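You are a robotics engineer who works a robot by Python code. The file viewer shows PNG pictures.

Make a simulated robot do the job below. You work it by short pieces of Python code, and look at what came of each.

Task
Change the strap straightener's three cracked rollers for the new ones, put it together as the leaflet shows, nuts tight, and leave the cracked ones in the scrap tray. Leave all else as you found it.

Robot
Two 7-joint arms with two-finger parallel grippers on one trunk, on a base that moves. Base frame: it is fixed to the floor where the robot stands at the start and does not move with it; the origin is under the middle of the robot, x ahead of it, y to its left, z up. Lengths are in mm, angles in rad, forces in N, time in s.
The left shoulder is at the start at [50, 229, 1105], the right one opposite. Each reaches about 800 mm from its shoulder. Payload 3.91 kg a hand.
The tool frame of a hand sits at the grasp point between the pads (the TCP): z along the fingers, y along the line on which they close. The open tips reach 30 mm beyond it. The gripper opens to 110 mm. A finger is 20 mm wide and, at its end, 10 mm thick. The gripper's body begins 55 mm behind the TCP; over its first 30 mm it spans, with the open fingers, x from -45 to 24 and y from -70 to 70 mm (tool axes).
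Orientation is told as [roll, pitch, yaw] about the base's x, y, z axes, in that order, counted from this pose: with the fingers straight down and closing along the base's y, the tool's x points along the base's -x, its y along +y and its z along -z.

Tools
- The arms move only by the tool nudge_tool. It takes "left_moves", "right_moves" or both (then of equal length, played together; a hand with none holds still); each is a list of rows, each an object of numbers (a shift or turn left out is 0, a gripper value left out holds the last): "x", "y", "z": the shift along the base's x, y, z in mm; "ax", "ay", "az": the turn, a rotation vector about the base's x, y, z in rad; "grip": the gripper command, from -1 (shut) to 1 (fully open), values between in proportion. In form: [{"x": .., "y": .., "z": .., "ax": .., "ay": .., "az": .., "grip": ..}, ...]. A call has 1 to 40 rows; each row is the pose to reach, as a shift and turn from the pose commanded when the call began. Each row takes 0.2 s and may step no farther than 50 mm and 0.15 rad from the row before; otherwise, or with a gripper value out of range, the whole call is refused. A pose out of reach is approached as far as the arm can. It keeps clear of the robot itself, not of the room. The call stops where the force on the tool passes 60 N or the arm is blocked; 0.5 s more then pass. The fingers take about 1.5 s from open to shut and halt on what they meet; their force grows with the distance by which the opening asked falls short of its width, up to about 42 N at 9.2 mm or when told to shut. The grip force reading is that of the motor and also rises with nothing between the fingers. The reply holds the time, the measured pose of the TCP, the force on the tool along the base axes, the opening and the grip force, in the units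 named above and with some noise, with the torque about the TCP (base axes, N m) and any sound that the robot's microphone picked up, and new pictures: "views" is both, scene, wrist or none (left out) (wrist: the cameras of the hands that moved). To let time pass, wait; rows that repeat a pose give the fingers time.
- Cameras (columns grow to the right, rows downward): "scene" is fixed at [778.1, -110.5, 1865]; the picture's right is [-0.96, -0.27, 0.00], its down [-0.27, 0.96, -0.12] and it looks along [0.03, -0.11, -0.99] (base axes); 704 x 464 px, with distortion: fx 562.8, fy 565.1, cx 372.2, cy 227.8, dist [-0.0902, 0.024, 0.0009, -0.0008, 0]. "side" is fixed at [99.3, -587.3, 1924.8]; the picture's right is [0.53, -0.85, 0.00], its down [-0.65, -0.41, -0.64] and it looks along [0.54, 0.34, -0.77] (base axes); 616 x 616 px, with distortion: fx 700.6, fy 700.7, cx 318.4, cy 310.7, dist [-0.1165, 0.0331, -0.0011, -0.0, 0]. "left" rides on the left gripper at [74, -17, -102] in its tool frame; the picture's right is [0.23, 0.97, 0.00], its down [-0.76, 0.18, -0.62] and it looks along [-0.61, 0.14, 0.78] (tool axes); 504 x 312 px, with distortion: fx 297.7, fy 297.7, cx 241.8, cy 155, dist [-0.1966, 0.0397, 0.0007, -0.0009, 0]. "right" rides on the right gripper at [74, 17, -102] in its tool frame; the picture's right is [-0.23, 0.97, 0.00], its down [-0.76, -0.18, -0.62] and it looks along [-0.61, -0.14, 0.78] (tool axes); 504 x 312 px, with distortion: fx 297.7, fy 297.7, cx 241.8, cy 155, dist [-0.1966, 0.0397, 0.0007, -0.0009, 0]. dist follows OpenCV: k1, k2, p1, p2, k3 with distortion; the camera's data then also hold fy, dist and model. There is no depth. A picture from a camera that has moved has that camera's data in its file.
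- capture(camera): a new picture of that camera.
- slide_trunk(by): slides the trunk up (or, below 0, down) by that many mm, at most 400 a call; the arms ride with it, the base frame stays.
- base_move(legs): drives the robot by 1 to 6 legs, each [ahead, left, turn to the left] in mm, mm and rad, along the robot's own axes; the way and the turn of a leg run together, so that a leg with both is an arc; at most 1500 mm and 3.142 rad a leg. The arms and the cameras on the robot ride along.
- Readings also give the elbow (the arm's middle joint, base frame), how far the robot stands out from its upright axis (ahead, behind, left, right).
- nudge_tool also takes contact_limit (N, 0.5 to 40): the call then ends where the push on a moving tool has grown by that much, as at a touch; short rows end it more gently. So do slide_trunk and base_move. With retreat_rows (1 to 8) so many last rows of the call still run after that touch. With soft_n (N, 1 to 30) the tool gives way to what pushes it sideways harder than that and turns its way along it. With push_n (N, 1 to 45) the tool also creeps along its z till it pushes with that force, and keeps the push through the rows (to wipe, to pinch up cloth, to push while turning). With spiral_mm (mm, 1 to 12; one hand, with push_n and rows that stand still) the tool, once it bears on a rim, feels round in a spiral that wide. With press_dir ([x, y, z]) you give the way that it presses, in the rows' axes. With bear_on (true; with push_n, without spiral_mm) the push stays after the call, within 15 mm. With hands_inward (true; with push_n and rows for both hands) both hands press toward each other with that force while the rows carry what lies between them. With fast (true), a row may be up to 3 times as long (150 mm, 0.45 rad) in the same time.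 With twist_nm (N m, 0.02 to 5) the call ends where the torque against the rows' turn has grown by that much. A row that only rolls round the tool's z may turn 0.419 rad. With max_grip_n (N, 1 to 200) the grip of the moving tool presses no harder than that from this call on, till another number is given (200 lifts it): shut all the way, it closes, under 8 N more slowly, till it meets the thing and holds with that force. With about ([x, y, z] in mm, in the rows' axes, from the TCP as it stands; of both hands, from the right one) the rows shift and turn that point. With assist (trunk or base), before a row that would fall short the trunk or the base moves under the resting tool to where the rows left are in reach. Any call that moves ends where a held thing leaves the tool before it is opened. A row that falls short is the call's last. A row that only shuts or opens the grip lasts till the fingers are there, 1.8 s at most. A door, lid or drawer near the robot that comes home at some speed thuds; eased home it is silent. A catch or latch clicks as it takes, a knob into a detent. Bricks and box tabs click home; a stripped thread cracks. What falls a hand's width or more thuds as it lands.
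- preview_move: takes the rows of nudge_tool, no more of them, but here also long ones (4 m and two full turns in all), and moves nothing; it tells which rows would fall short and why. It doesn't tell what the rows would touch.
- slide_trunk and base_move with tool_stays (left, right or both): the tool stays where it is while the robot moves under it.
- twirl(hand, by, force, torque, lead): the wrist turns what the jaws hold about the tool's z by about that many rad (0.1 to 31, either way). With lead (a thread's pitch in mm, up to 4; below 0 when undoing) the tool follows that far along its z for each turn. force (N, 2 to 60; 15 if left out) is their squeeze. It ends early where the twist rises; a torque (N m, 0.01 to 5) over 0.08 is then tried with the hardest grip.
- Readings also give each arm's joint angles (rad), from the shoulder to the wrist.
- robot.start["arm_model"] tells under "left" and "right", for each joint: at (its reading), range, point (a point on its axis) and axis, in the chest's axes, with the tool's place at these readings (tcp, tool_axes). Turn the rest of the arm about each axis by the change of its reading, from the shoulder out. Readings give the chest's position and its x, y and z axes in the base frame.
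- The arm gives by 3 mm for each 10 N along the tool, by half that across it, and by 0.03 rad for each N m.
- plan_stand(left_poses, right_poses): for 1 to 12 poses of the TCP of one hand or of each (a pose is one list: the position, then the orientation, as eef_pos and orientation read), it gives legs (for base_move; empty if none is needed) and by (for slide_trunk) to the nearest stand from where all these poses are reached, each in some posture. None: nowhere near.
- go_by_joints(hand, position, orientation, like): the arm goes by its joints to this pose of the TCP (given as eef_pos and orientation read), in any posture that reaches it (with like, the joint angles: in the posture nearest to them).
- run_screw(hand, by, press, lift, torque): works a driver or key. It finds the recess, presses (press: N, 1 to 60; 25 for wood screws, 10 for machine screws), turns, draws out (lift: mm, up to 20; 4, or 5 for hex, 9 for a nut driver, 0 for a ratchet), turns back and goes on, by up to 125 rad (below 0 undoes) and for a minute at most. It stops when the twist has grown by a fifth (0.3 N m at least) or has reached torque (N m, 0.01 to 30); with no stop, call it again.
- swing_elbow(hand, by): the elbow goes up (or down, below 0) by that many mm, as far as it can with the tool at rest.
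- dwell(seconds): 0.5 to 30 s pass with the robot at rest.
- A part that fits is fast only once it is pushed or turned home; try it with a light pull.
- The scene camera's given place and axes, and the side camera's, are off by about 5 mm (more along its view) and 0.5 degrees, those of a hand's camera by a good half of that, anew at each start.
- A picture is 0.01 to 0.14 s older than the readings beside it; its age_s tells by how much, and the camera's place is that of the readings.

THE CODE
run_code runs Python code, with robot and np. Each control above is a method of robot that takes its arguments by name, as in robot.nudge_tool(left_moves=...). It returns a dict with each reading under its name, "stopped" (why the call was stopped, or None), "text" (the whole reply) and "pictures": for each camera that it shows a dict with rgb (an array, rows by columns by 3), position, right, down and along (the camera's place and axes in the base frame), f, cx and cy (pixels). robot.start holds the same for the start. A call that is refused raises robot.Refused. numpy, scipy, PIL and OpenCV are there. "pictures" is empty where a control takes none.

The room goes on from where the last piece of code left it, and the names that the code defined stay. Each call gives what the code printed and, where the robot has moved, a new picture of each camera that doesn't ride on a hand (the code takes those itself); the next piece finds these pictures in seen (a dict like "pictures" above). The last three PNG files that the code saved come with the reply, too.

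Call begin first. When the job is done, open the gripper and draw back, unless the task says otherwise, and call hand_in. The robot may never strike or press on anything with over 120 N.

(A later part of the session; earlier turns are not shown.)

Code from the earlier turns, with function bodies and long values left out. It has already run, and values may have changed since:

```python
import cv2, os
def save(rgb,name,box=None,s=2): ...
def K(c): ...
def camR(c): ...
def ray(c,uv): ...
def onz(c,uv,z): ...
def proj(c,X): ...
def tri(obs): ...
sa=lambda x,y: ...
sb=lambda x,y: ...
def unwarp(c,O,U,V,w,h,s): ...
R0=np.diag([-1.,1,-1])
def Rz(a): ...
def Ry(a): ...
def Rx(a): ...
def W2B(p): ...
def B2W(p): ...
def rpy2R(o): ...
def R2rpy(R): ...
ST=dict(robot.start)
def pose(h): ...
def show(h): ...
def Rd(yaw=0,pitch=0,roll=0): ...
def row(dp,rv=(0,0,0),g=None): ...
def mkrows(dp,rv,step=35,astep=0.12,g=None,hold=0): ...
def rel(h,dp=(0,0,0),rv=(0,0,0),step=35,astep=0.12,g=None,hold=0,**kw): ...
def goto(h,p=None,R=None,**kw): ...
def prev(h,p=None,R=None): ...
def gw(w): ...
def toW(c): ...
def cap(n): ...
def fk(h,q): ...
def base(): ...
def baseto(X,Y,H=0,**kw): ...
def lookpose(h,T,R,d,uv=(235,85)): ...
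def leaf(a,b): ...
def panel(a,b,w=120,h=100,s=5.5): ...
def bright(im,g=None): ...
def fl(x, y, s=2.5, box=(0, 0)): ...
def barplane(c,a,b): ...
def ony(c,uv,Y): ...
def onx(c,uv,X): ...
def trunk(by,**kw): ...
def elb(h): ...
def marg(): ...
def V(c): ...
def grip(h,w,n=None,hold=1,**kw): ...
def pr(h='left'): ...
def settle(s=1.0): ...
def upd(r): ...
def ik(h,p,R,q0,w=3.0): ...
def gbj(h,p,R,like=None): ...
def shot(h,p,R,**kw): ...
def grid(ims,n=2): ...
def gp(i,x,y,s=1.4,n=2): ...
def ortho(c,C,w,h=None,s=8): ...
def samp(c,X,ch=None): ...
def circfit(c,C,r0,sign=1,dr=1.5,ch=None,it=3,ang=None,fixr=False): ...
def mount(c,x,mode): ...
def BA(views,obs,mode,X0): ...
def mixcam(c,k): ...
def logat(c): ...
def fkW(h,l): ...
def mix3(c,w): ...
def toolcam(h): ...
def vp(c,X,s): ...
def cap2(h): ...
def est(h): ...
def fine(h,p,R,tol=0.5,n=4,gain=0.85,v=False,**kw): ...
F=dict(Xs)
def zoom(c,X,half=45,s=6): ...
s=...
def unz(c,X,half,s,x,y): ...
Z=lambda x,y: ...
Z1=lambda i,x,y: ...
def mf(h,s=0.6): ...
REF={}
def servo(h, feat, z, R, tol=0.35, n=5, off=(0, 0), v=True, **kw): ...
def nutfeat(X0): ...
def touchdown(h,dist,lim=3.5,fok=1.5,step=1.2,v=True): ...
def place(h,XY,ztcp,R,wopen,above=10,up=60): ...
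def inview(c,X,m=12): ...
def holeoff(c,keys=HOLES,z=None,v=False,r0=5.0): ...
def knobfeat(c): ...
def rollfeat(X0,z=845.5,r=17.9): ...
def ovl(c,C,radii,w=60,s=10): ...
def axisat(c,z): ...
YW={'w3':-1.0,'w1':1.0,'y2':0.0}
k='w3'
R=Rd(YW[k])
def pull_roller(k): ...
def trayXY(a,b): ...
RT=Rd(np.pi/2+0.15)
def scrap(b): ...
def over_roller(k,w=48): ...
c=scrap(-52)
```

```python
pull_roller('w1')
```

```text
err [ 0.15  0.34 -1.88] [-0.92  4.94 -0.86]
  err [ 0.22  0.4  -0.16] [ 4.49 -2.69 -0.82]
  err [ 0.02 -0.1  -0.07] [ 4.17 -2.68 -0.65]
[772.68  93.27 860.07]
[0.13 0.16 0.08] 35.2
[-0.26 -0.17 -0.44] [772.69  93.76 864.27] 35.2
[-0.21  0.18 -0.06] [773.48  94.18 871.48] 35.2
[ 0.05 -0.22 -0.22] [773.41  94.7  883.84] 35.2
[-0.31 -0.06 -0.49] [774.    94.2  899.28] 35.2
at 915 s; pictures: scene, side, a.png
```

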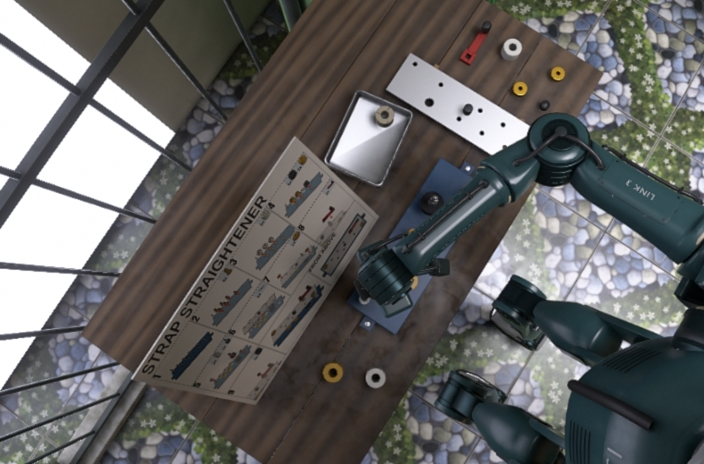

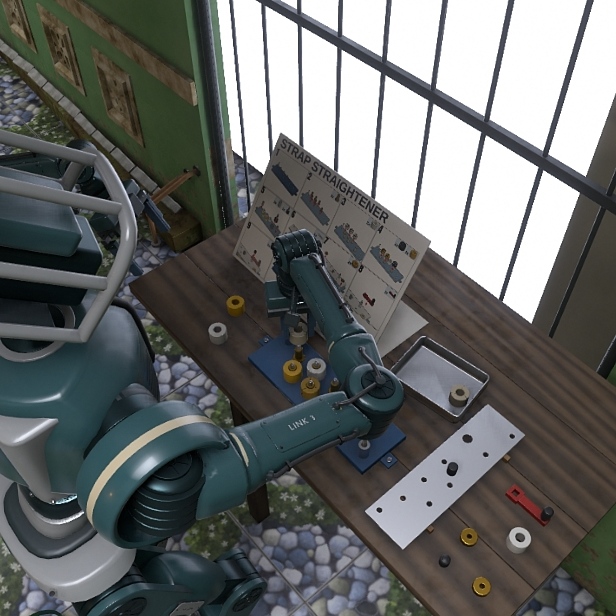

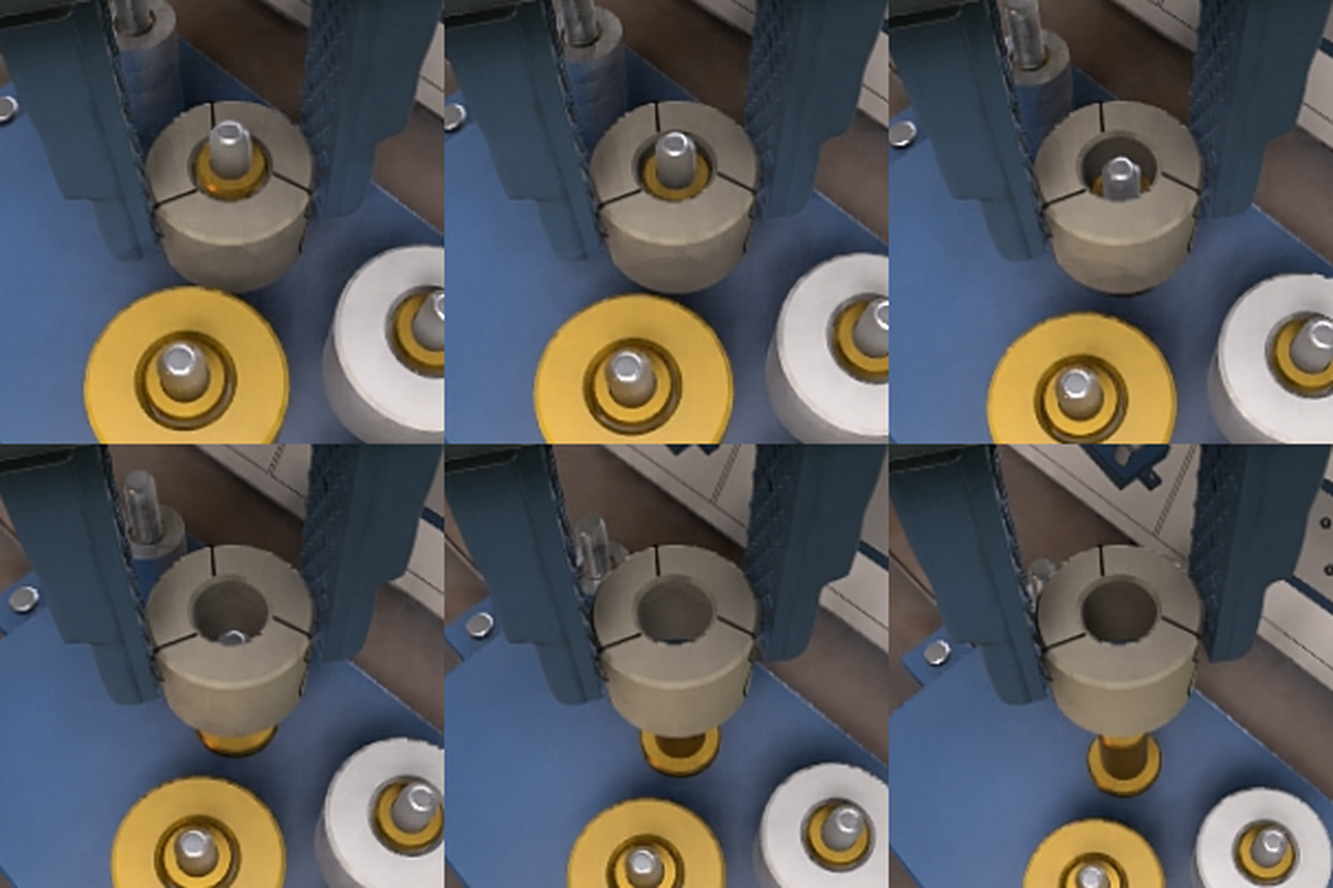

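```python
def scrap(b):
    p=pose('right')[0]; goto('right',[p[0],p[1],965])
    goto('right',[800,-110,965],Rd(1.2))
    XY=trayXY(-12,b); goto('right',[XY[0],XY[1],940],RT)
    c=place('right',XY,846,RT,44,up=70); settle(0.6); return cap2('right')
c=scrap(-10); save(V(c),'a.png',None,2)
YW['y2']=1.28
if ST['right_gripper_width']>40: over_roller('y2',43)
```

```text
STOPPED: stopped in row 11 (right hand): the force on the tool changed by as much as was asked; the commanded pose now 
touch [ 935.65 -134.26  846.4 ] [0.16 0.19 2.29]
set down at [ 934.65 -133.39  846.04] True
  err [ 0.66 -1.69 -5.42] [-4.93 -2.81  1.77]
  err [ 0.1  -0.89 -1.06] [-4.12 -2.29  1.98]
  err [-0.65  0.03  0.15] [3.94 1.79 1.89]
  err [-0.62 -0.    0.14] [3.91 1.78 1.92]
[735.61  15.48 887.86] [735.03  15.4  845.5 ]
at 939 s; pictures: scene, side, a.png, b.png
```

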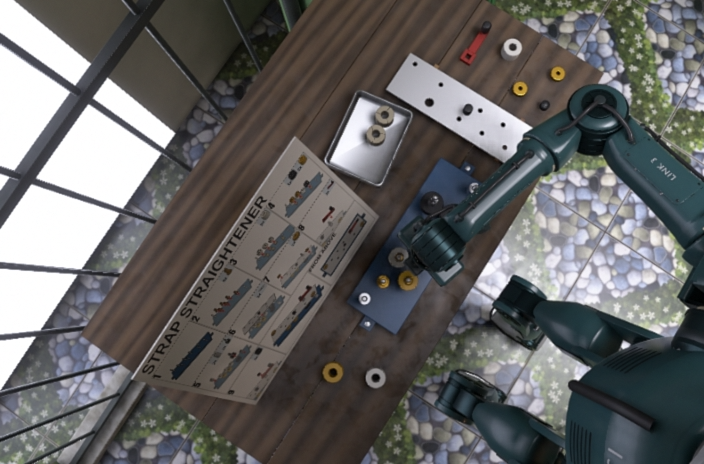

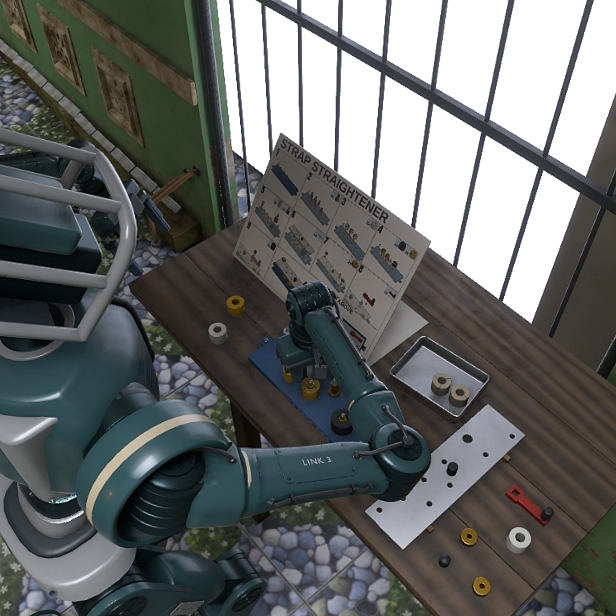

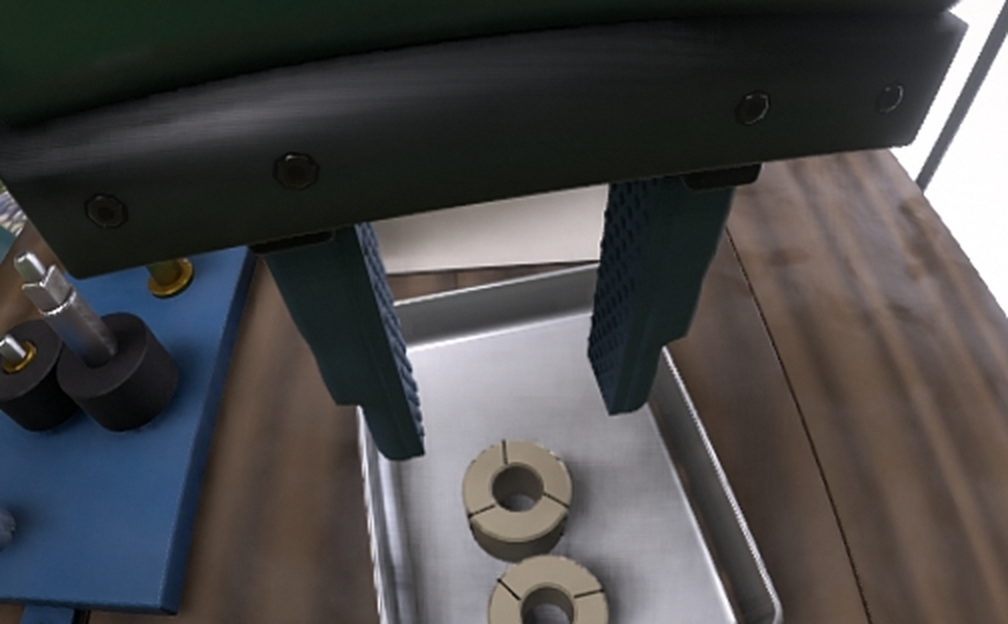

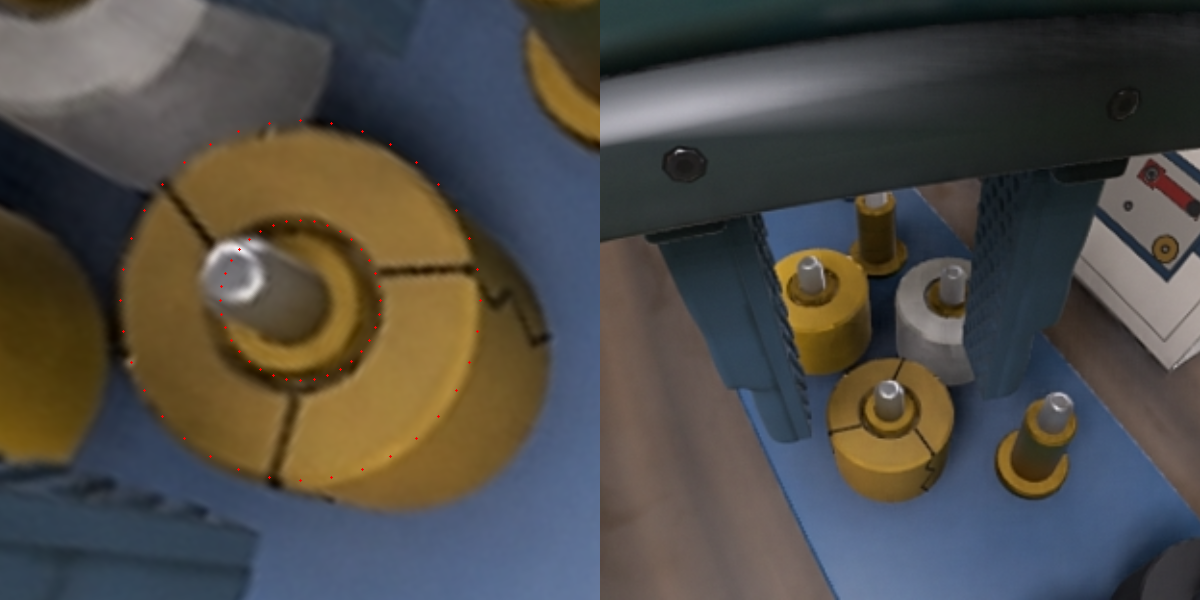

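```python
pull_roller('y2')
```

```text
err [ 0.26 -0.02 -2.21] [3.54 1.14 1.78]
  err [ 0.14 -0.05  0.22] [-3.83 -1.84  1.52]
[734.43  15.92 859.78]
[ 0.01 -0.24  0.2 ] 34.3
[ 0.08  0.19 -0.31] [734.89  15.79 863.88] 34.3
[-0.07  0.13 -0.18] [735.11  15.34 871.82] 34.3
[ 0.02 -0.11 -0.46] [734.62  15.02 884.  ] 34.3
[ 0.25  0.04 -0.36] [735.48  15.29 899.98] 34.3
at 955 s; pictures: scene, side, a.png
```

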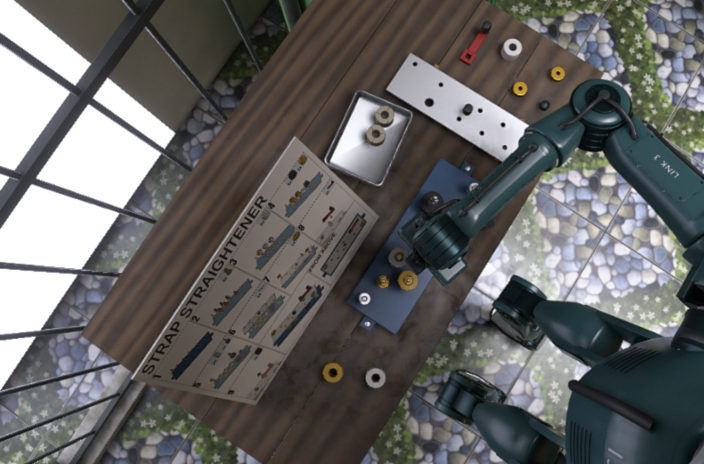

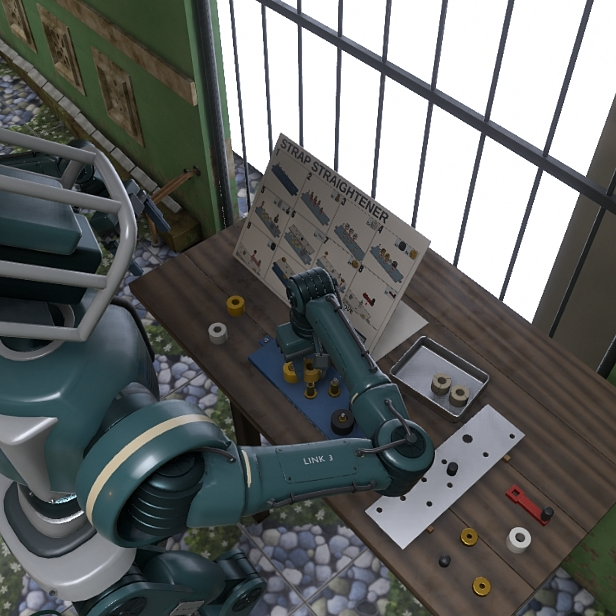

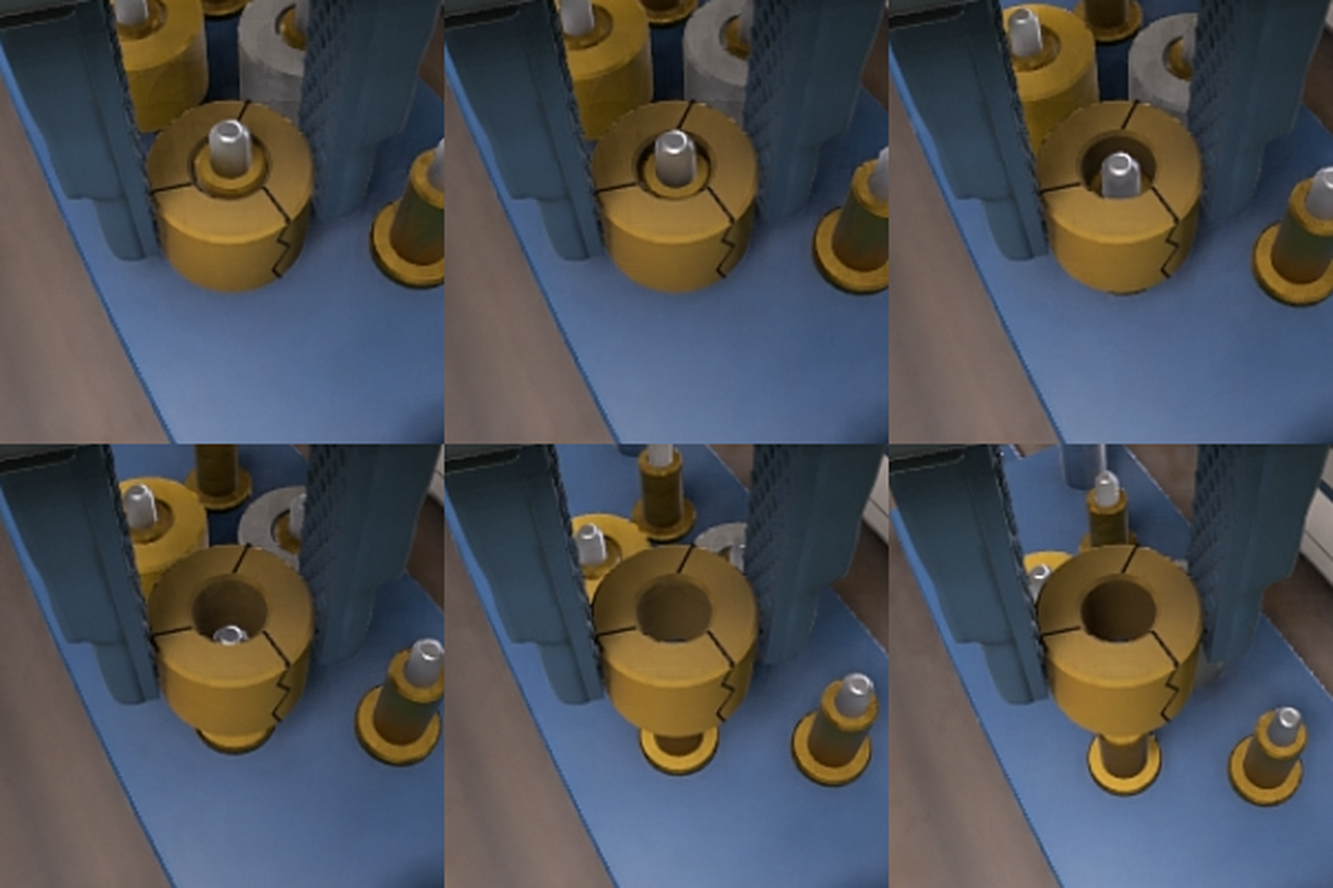

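```python
c=scrap(32); save(V(c),'a.png',None,2)
if ST['right_gripper_width']>40:
    goto('right',[830,-300,950],Rd(1.2),g=gw(56))
    goto('right',[808,-431,900],Rd(1.2)); settle(); cA=cap2('right')
    goto('right',[808,-431,885],Rd(-0.4)); settle(); cB=cap2('right')
    for z in(823,825,827,829):
        print(z,[np.round(np.r_[(s:=circfit(c,[808,-431,z],17.9,0,3))[0][:2],s[1]],2) for c in(cA,cB)])
    save(np.hstack([ovl(cA,[808,-431,826],[8,18]),ovl(cB,[808,-431,826],[8,18])]),'b.png',None,1)
```

```text
STOPPED: stopped in row 12 (right hand): the force on the tool changed by as much as was asked; the commanded pose now 
touch [927.98 -94.15 844.7 ] [-0.2  -0.12  2.23]
set down at [927.6  -93.34 846.04] True
823 [array([ 804.68, -429.15,   18.52]), array([ 806.12, -430.73,   18.57])]
825 [array([ 804.28, -429.91,   18.31]), array([ 805.36, -430.21,   18.36])]
827 [array([ 803.88, -430.67,   18.1 ]), array([ 804.62, -429.7 ,   18.13])]
829 [array([ 803.47, -431.43,   17.9 ]), array([ 803.86, -429.15,   17.91])]
at 978 s; pictures: scene, side, a.png, b.png
```

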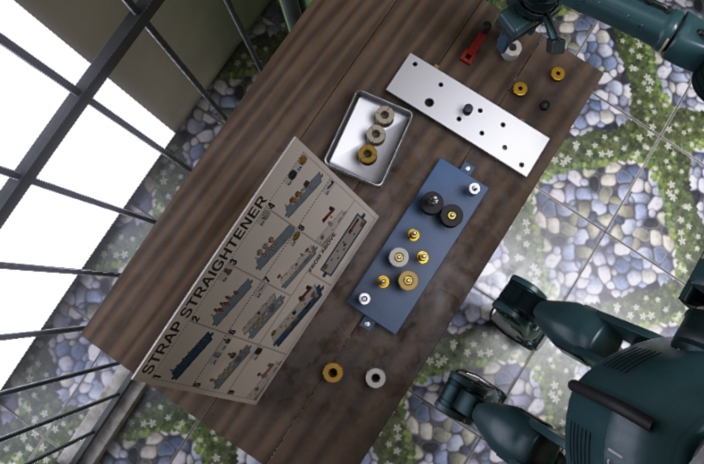

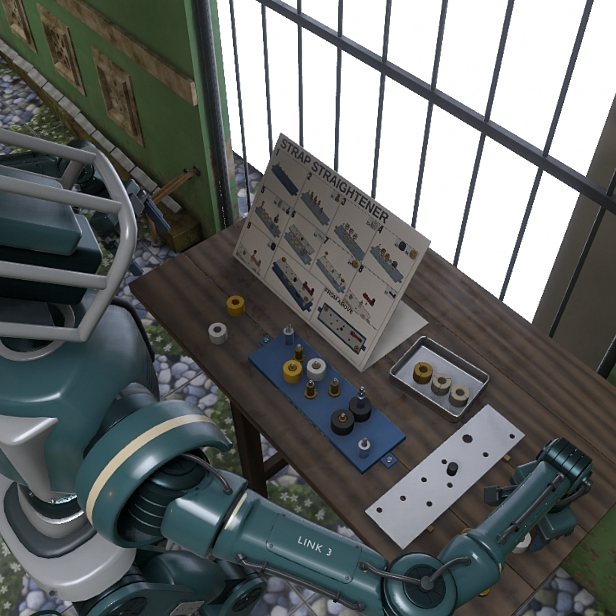

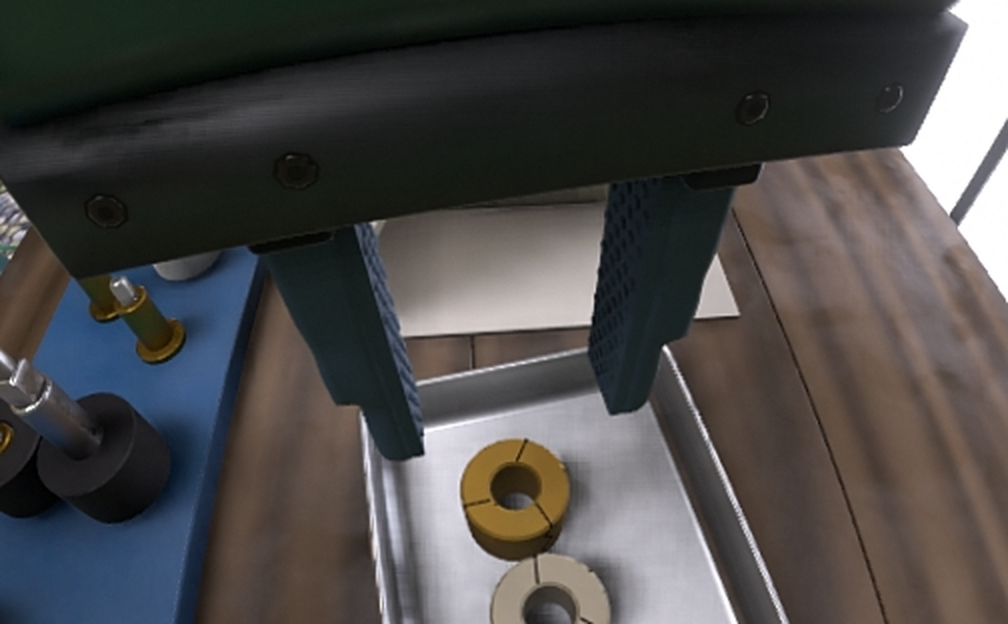

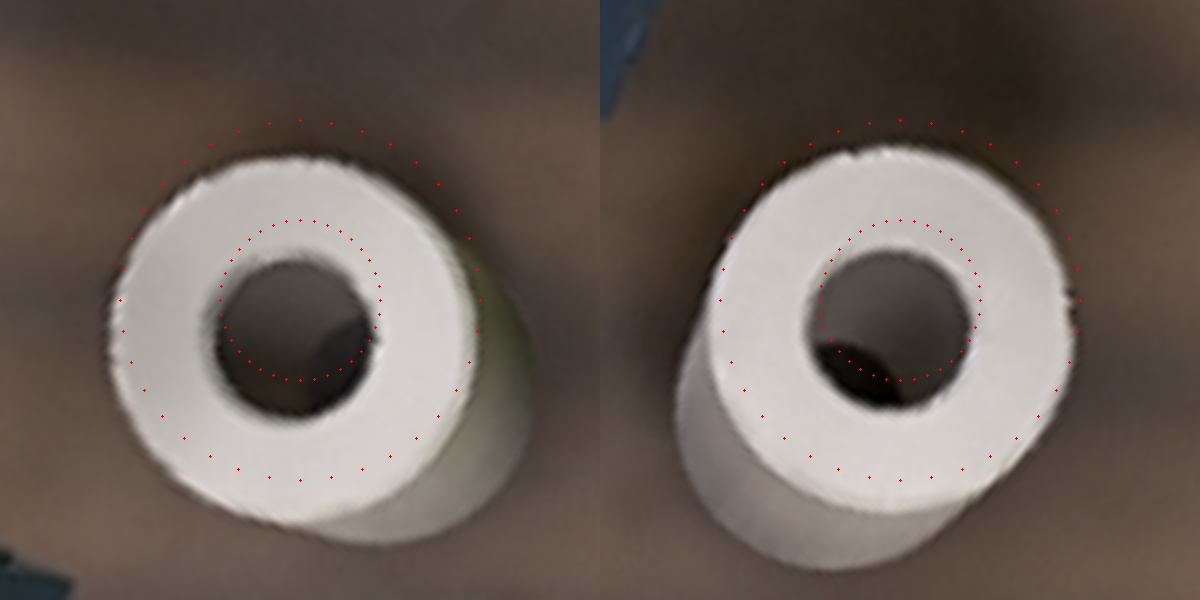

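```python
def incam(c):
    # the same picture, with the camera placed in the tool frame flipped to z-up (x ahead, y left)
    T=toolcam(c['hand']); return dict(c,**{k:R0@T[k] for k in('position','right','down','along')})
def inhand_roller(c,z=-14.5):
    ci=incam(c); ang=np.r_[np.linspace(-0.9,0.9,20),np.pi+np.linspace(-0.9,0.9,20)]
    a=circfit(ci,[0,0,z],17.9,0,1.5); b=circfit(ci,[0,0,z],8.2,0,1.0); return np.round(np.r_[a[0][:2],a[1],b[0][:2],b[1]],2)
def pick_roller(XY,yaw):
    R=Rd(yaw); f=rollfeat(XY,827.5,18.0)
    goto('right',[XY[0],XY[1],870],R,g=gw(50)); c=servo('right',f,868,R,tol=0.7,n=2,v=False); XY=f(c); f=rollfeat(XY,827.5,18.0)
    r=rel('right',(0,0,842.5-pose('right')[0][2]),step=4,contact_limit=5)
    if r.get('stopped'): print('blocked'); return
    c=servo('right',f,842,R,tol=0.35,n=4); print(c['tcp3'])
    grip('right',0,18); print(mf('right'),ST['right_gripper_width'])
    rel('right',(0,0,40),step=10); settle(0.6); c=cap2('right'); print('in hand',inhand_roller(c)); return c
for k in('w3','w1','y2'): print(k,inhand_roller(REF['pull'+k][-1]))
c=pick_roller([804.3,-430.2],-0.3)
def devoff(c,keys=('w2','y1'),v=True):
    o=[]
    for k in keys:
        X=np.array([RC[k][0],RC[k][1],845.5])
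        if not inview(c,X,35): continue
        C,r,e=circfit(c,X,17.9,0,2.0)
        if v: print('   ',k,C[:2]-X[:2],round(r,2),round(e,2))
        if abs(r-17.9)<0.4 and e<0.2: o.append(C[:2]-X[:2])
    return np.mean(o,0) if o else np.zeros(2)
RC={k:F[k][:2].copy() for k in F}
for k in('w3','w1','y2'):
    for c_ in REF['pull'+k][::2]: print(k,c_['tcp3'],devoff(c_))
goto('right',[800,-300,965],Rd(-0.5)); R=Rd(YW['w3']); goto('right',[F['w3'][0],F['w3'][1],965],R); goto('right',[F['w3'][0],F['w3'][1],903],R,step=10)
print(fine('right',[F['w3'][0],F['w3'][1],900.5],R)[0]); c=cap2('right'); print(devoff(c))
save(np.hstack([V(REF['pullw3'][4])[110:312,120:382],V(c)[110:312,120:382]]),'a.png',None,2.6)
```

```text
w3 [-0.17 -0.05 17.88 -0.25  0.05  8.01]
w1 [-0.09  0.1  17.96 -0.12  0.05  8.02]
y2 [ 0.1   0.14 17.91  0.13  0.1   8.01]
  err [-0.23  0.02 -1.24] [-5.13 -1.48  6.19]
  err [-0.22  0.11 -0.01] [ 2.78  1.83 -3.97]
[ 804.34 -430.13  842.01]
[-0.16  0.36 -0.07] 34.5
in hand [-0.19  0.14 17.93 -0.23  0.14  8.03]
w3 [772.51 -11.63 860.52] [0. 0.]
w3 [772.31 -10.79 872.3 ] [0. 0.]
w3 [772.2  -10.98 900.54] [0. 0.]
    w2 [-0.26 -0.49] 18.01 0.08
w1 [772.65  93.19 859.98] [-0.26 -0.49]
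    w2 [ 0.13 -0.32] 17.98 0.07
w1 [773.48  94.18 871.48] [ 0.13 -0.32]
w1 [774.    94.2  899.28] [0. 0.]
    w2 [-1.14  1.64] 16.94 0.16
    y1 [-0.18 -0.21] 17.52 0.17
y2 [734.45  15.88 859.78] [-0.18 -0.21]
    w2 [0.09 0.53] 17.66 0.16
    y1 [ 0.62 -0.07] 17.82 0.14
y2 [735.11  15.34 871.82] [0.35 0.23]
    w2 [0.26 0.55] 17.71 0.25
    y1 [0.44 0.69] 17.17 0.21
y2 [735.48  15.29 899.98] [0. 0.]
[772.47 -10.54 900.46]
[0. 0.]
at 999 s; pictures: scene, side, a.png
```

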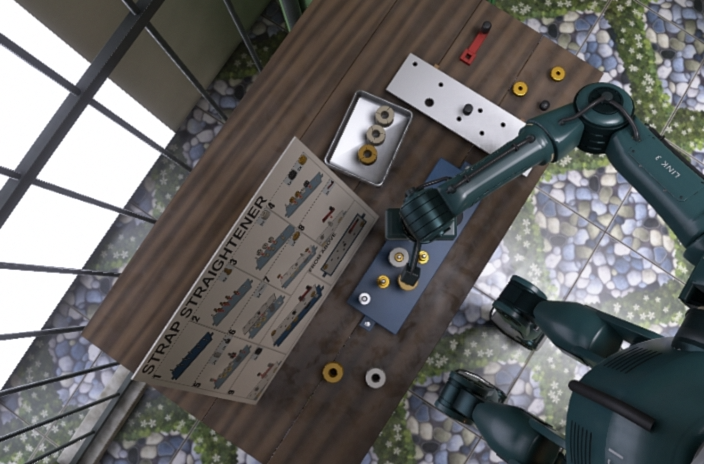

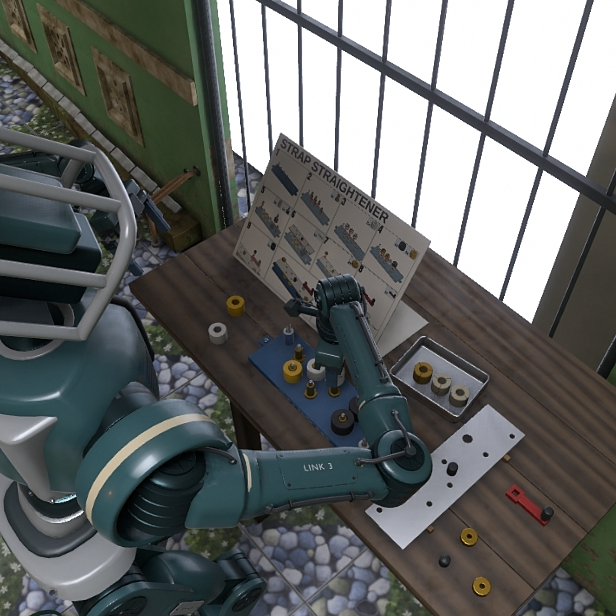

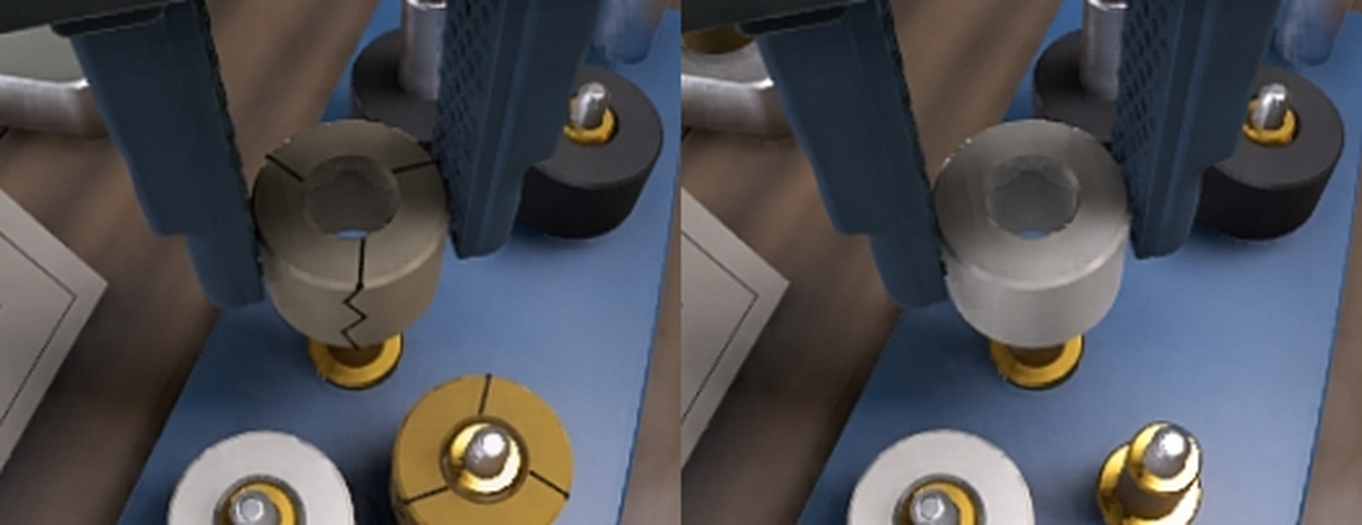

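```python
def lower_roller(k,wopen=46):
    R=Rd(YW[k]); T=np.array([F[k][0],F[k][1]])
    r=rel('right',(0,0,-10),step=2,contact_limit=4); 
    if r.get('stopped'): print('blocked',pose('right')[0],mf('right')); return False
    print(fine('right',[T[0],T[1],890],R,tol=0.4,n=3)[0])
    ok=touchdown('right',36,lim=4,fok=2.0,step=1.5); c=cap2('right'); print(ok,c['tcp3']); cs=[c]
    good=ok and c['tcp3'][2]<862
    if good:
        rel('right',(0,0,0.6)); grip('right',wopen); settle(0.5); cs.append(cap2('right'))
        r=rel('right',(0,0,30),step=4,contact_limit=5); settle(0.6); cs.append(cap2('right'))
    save(grid([V(c)[110:312,150:352] for c in cs],3),'a.png',None,2.2)
    return good
print(lower_roller('w3'))
```

```text
[772.89 -10.45 889.93]
STOPPED: stopped in row 23 (right hand): the force on the tool changed by as much as was asked; the commanded pose now 
touch [771.78 -10.91 860.2 ] [-0.01 -0.18  2.35]
True [771.68 -10.59 860.19]
True
at 1015 s; pictures: scene, side, a.png
```

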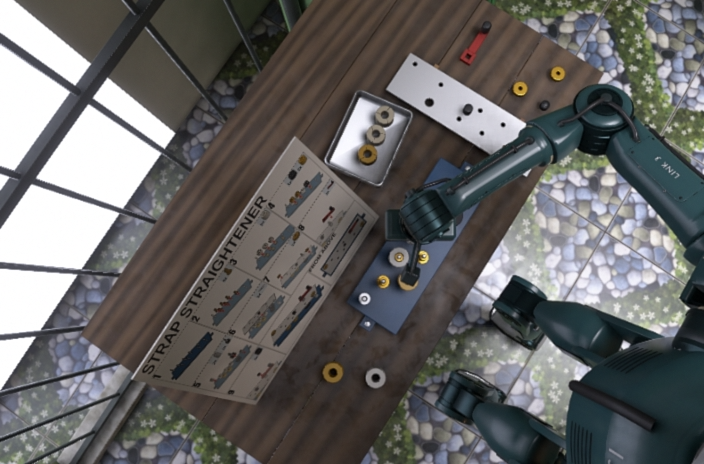

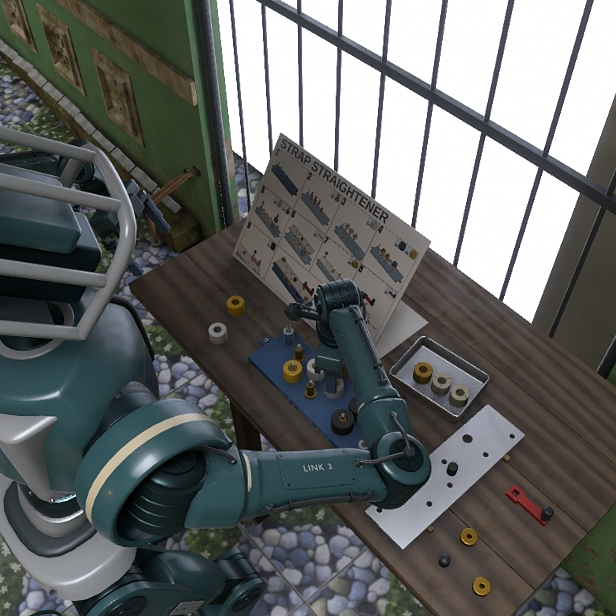

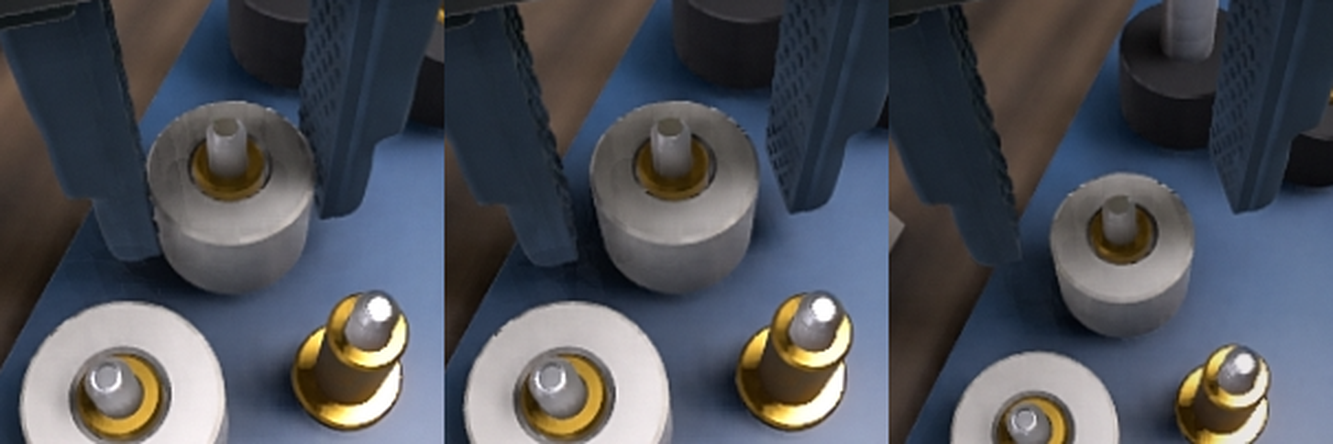

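```python
p=pose('right')[0]; goto('right',[p[0],p[1],960])
goto('left',[600,500,1020],Rd(-0.5,-0.3)); show('left')
goto('right',[740,100,950],Rd(0.7),g=gw(52))
prev('right',[690,247,842],Rd(0.8)); prev('right',[762,281,842],Rd(0.8))
goto('right',[690,247,900],Rd(0.8)); settle(); c=cap2('right'); show('right')
print(circfit(c,[690,247,827.5],18,0,3)); save(V(c),'a.png',None,2)
```

```text
left W [ 600.91  500.58 1020.2 ] rpy [0.003, -0.299, -0.498] F [-0.74 -0.33  0.  ] M [ 0.   -0.01 -0.02] w 109.8 gf 0.1 q [ 1.95  2.   -1.77  2.3   1.61 -1.49 -0.19] t 1017.4
every row is in reach
right hand would fall short: row 7 (row 7: joint 2 at its end (1 is at the shoulder); short by 23.0 mm and 0.017 rad; no clear posture reaches the last pose from here; it does with the base 100.0 mm ahead and 0.0 to the left; it does with the tool turned by [0.122, -0.227, 0.0] rad about the base axes; with assist the robot looks for a place from which the rows are in reach)
right W [689.25 245.77 899.  ] rpy [-0.008, 0.003, 0.795] F [ 1.26 -0.03  0.9 ] M [-0.01 -0.02  0.01] w 52.3 gf 0.1 q [ 1.25 -0.26 -1.53  1.25  1.23 -1.59  0.71] t 1023.2
(array([689.56, 247.27, 827.5 ]), np.float64(18.04459512783501), np.float64(0.05422876602012991))
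at 1023 s; pictures: scene, side, a.png
```

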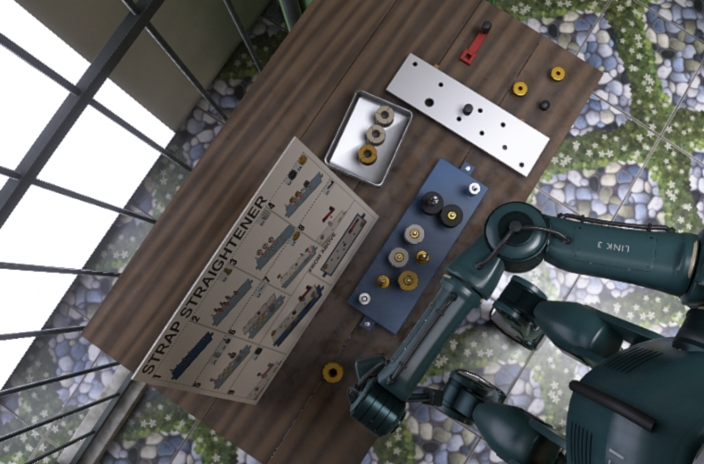

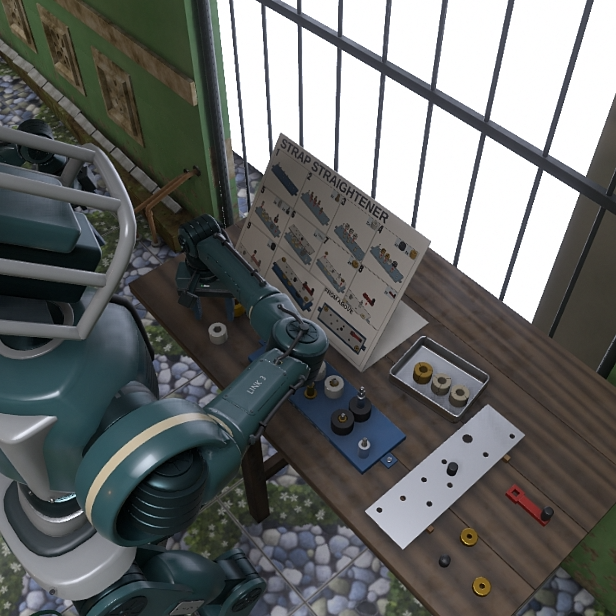

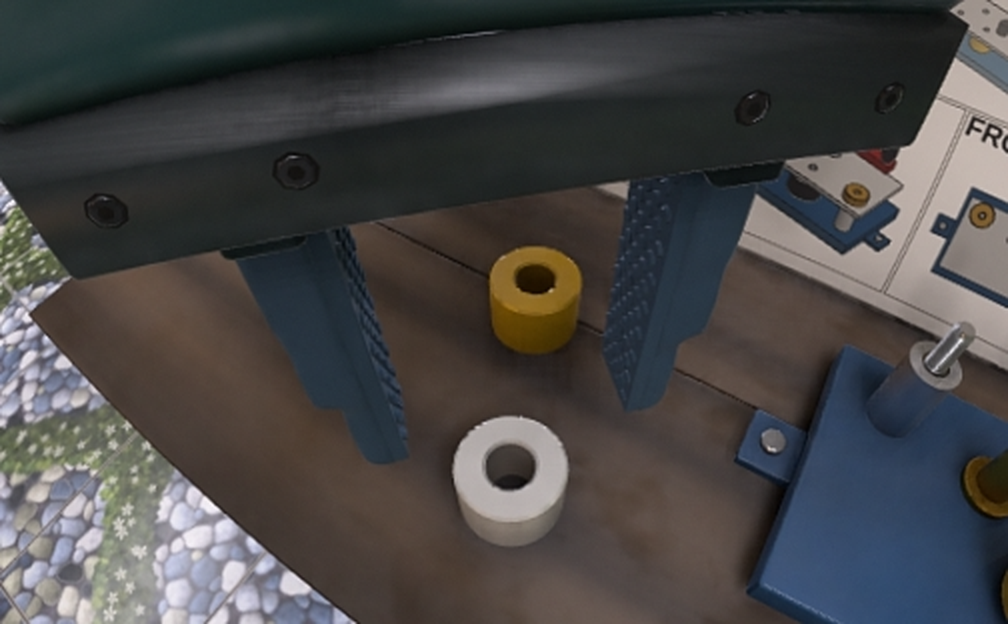

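```python
c=pick_roller([689.6,247.3],0.8)
def hover(k):
    R=Rd(YW[k]); p=pose('right')[0]; goto('right',[p[0],p[1],935]); goto('right',[F[k][0],F[k][1],935],R); goto('right',[F[k][0],F[k][1],903],R,step=10)
    print(fine('right',[F[k][0],F[k][1],900],R)[0]); c=cap2('right'); print(devoff(c))
    save(np.hstack([V(REF['pull'+k][4])[110:312,120:382],V(c)[110:312,120:382]]),'b.png',None,2.6); return c
c=hover('w1')
```

```text
err [ 0.58 -0.03 -0.97] [-3.82  0.27 -3.06]
  err [ 0.32 -0.23  0.5 ] [-4.11  0.59  6.14]
  err [-0.25  0.67  0.33] [ 3.32  5.18 -2.8 ]
  err [ 0.24 -0.1  -0.83] [ 1.6  -0.46  1.75]
[689.85 248.16 842.83]
[-0.14  0.1  -0.1 ] 35.3
in hand [-0.43  0.16 17.87 -0.56  0.15  7.92]
[772.34  93.   899.99]
[0. 0.]
at 1046 s; pictures: scene, side, b.png
```

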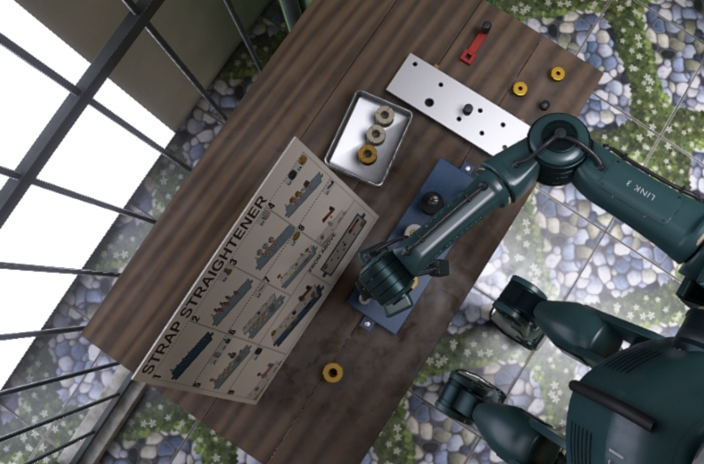

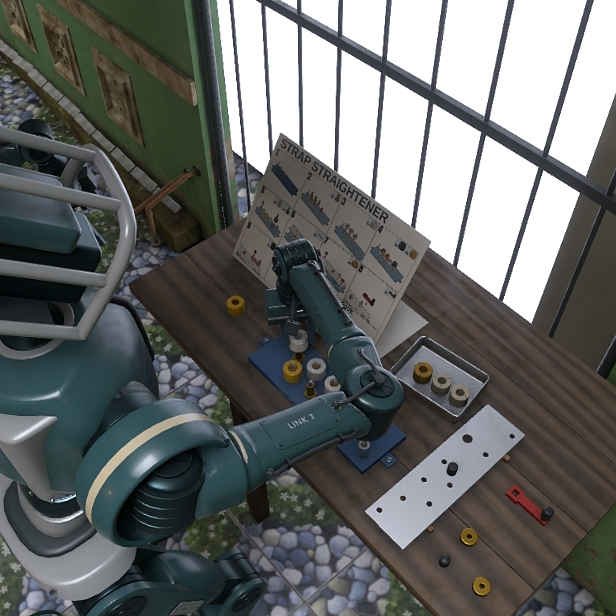

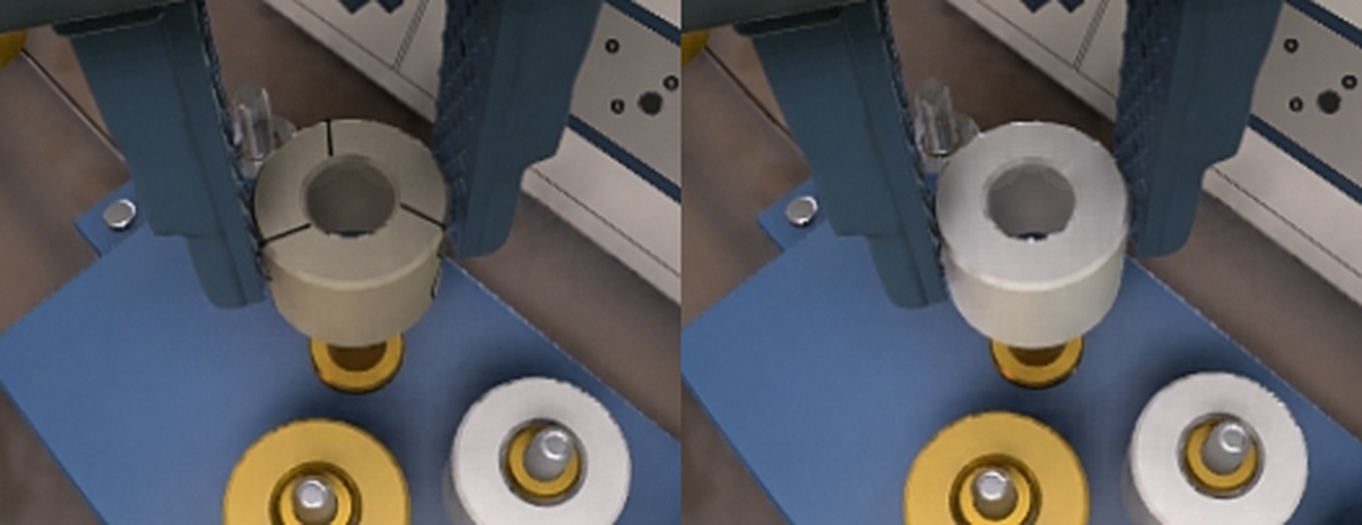

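```python
def lower_roller(k,wopen=46,zmax=862.5):
    R=Rd(YW[k]); T=np.array([F[k][0],F[k][1]])
    r=rel('right',(0,0,-10),step=2,contact_limit=4); 
    if r.get('stopped'): print('blocked',pose('right')[0],mf('right')); return False
    print(fine('right',[T[0],T[1],890],R,tol=0.4,n=3)[0])
    ok=touchdown('right',36,lim=4,fok=2.0,step=1.5); c=cap2('right'); print(ok,c['tcp3']); cs=[c]
    good=ok and c['tcp3'][2]<zmax
    if good:
        rel('right',(0,0,0.6)); grip('right',wopen); print(mf('right'),ST['right_gripper_width']); cs.append(cap2('right'))
        r=rel('right',(0,0,30),step=4,contact_limit=5); settle(0.6); cs.append(cap2('right'))
    save(grid([V(c)[110:312,150:352] for c in cs],3),'a.png',None,2.2)
    return good
print(lower_roller('w1'))
```

```text
[772.68  93.21 890.27]
STOPPED: stopped in row 23 (right hand): the force on the tool changed by as much as was asked; the commanded pose now 
touch [771.81  92.52 860.3 ] [-0.23 -0.42  2.56]
True [772.08  93.36 860.11]
[-0.34 -0.23 -0.25] 46.2
True
at 1062 s; pictures: scene, side, a.png
```

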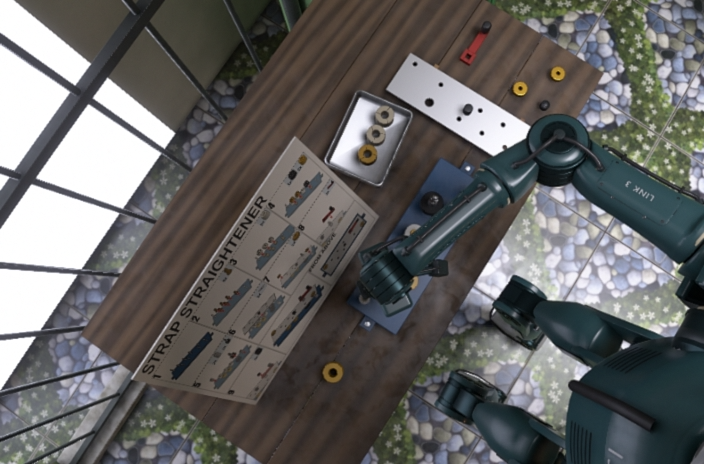

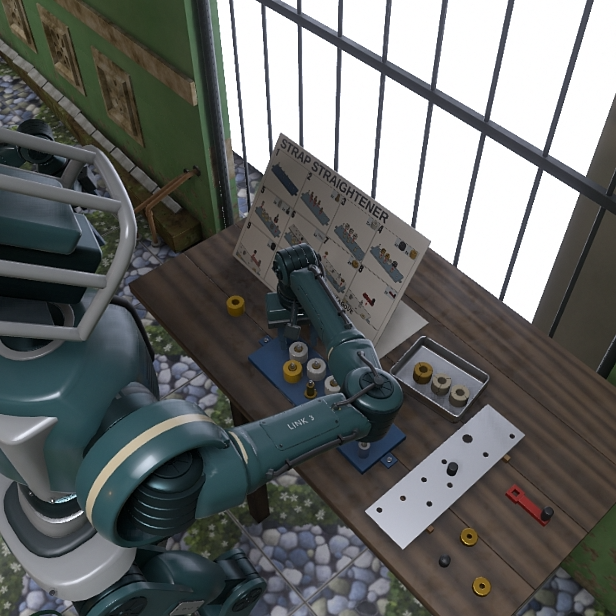

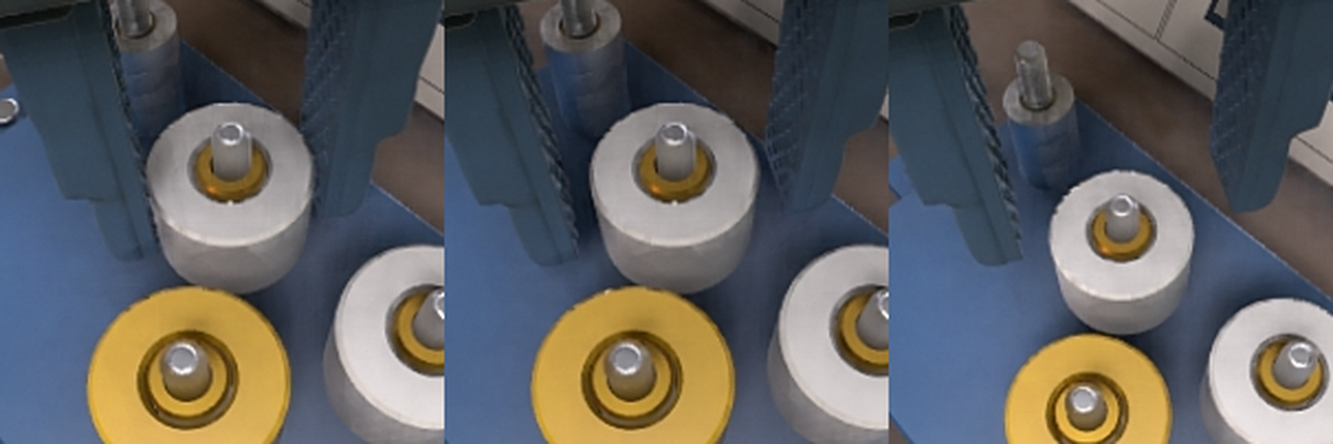

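```python
p=pose('right')[0]; goto('right',[p[0],p[1],960]); goto('right',[740,-120,975],Rd(0.3))
goto('left',[730,330,960],Rd(0),g=gw(56)); goto('left',[762,281,875],Rd(0)); settle(); c=cap2('left')
C,r,e=circfit(c,[762,281,827.5],18,0,3.5); print(C,r,e); save(ovl(c,C,[8,18]),'b.png',None,1)
if abs(r-18)<0.6:
    goto('left',[C[0],C[1],842],Rd(0),step=5,contact_limit=5); fine('left',[C[0],C[1],841],Rd(0),n=2,tol=0.8)
    grip('left',0,18); print(ST['left_gripper_width']); rel('left',(0,0,30),step=10)
    place('left',(700,225),841,Rd(0),50,up=80)
    goto('left',[680,330,990],Rd(0)); goto('left',[600,500,1020],Rd(-0.5,-0.3),g=1)
```

```text
[761.68 281.89 827.5 ] 17.844515035761184 0.09140573499340451
35.2
STOPPED: stopped in row 12 (left hand): the force on the tool changed by as much as was asked; the commanded pose now l
touch [699.95 223.11 841.4 ] [-0.2   0.73  2.5 ]
set down at [699.85 224.17 841.95] True
at 1091 s; pictures: scene, side, b.png
```

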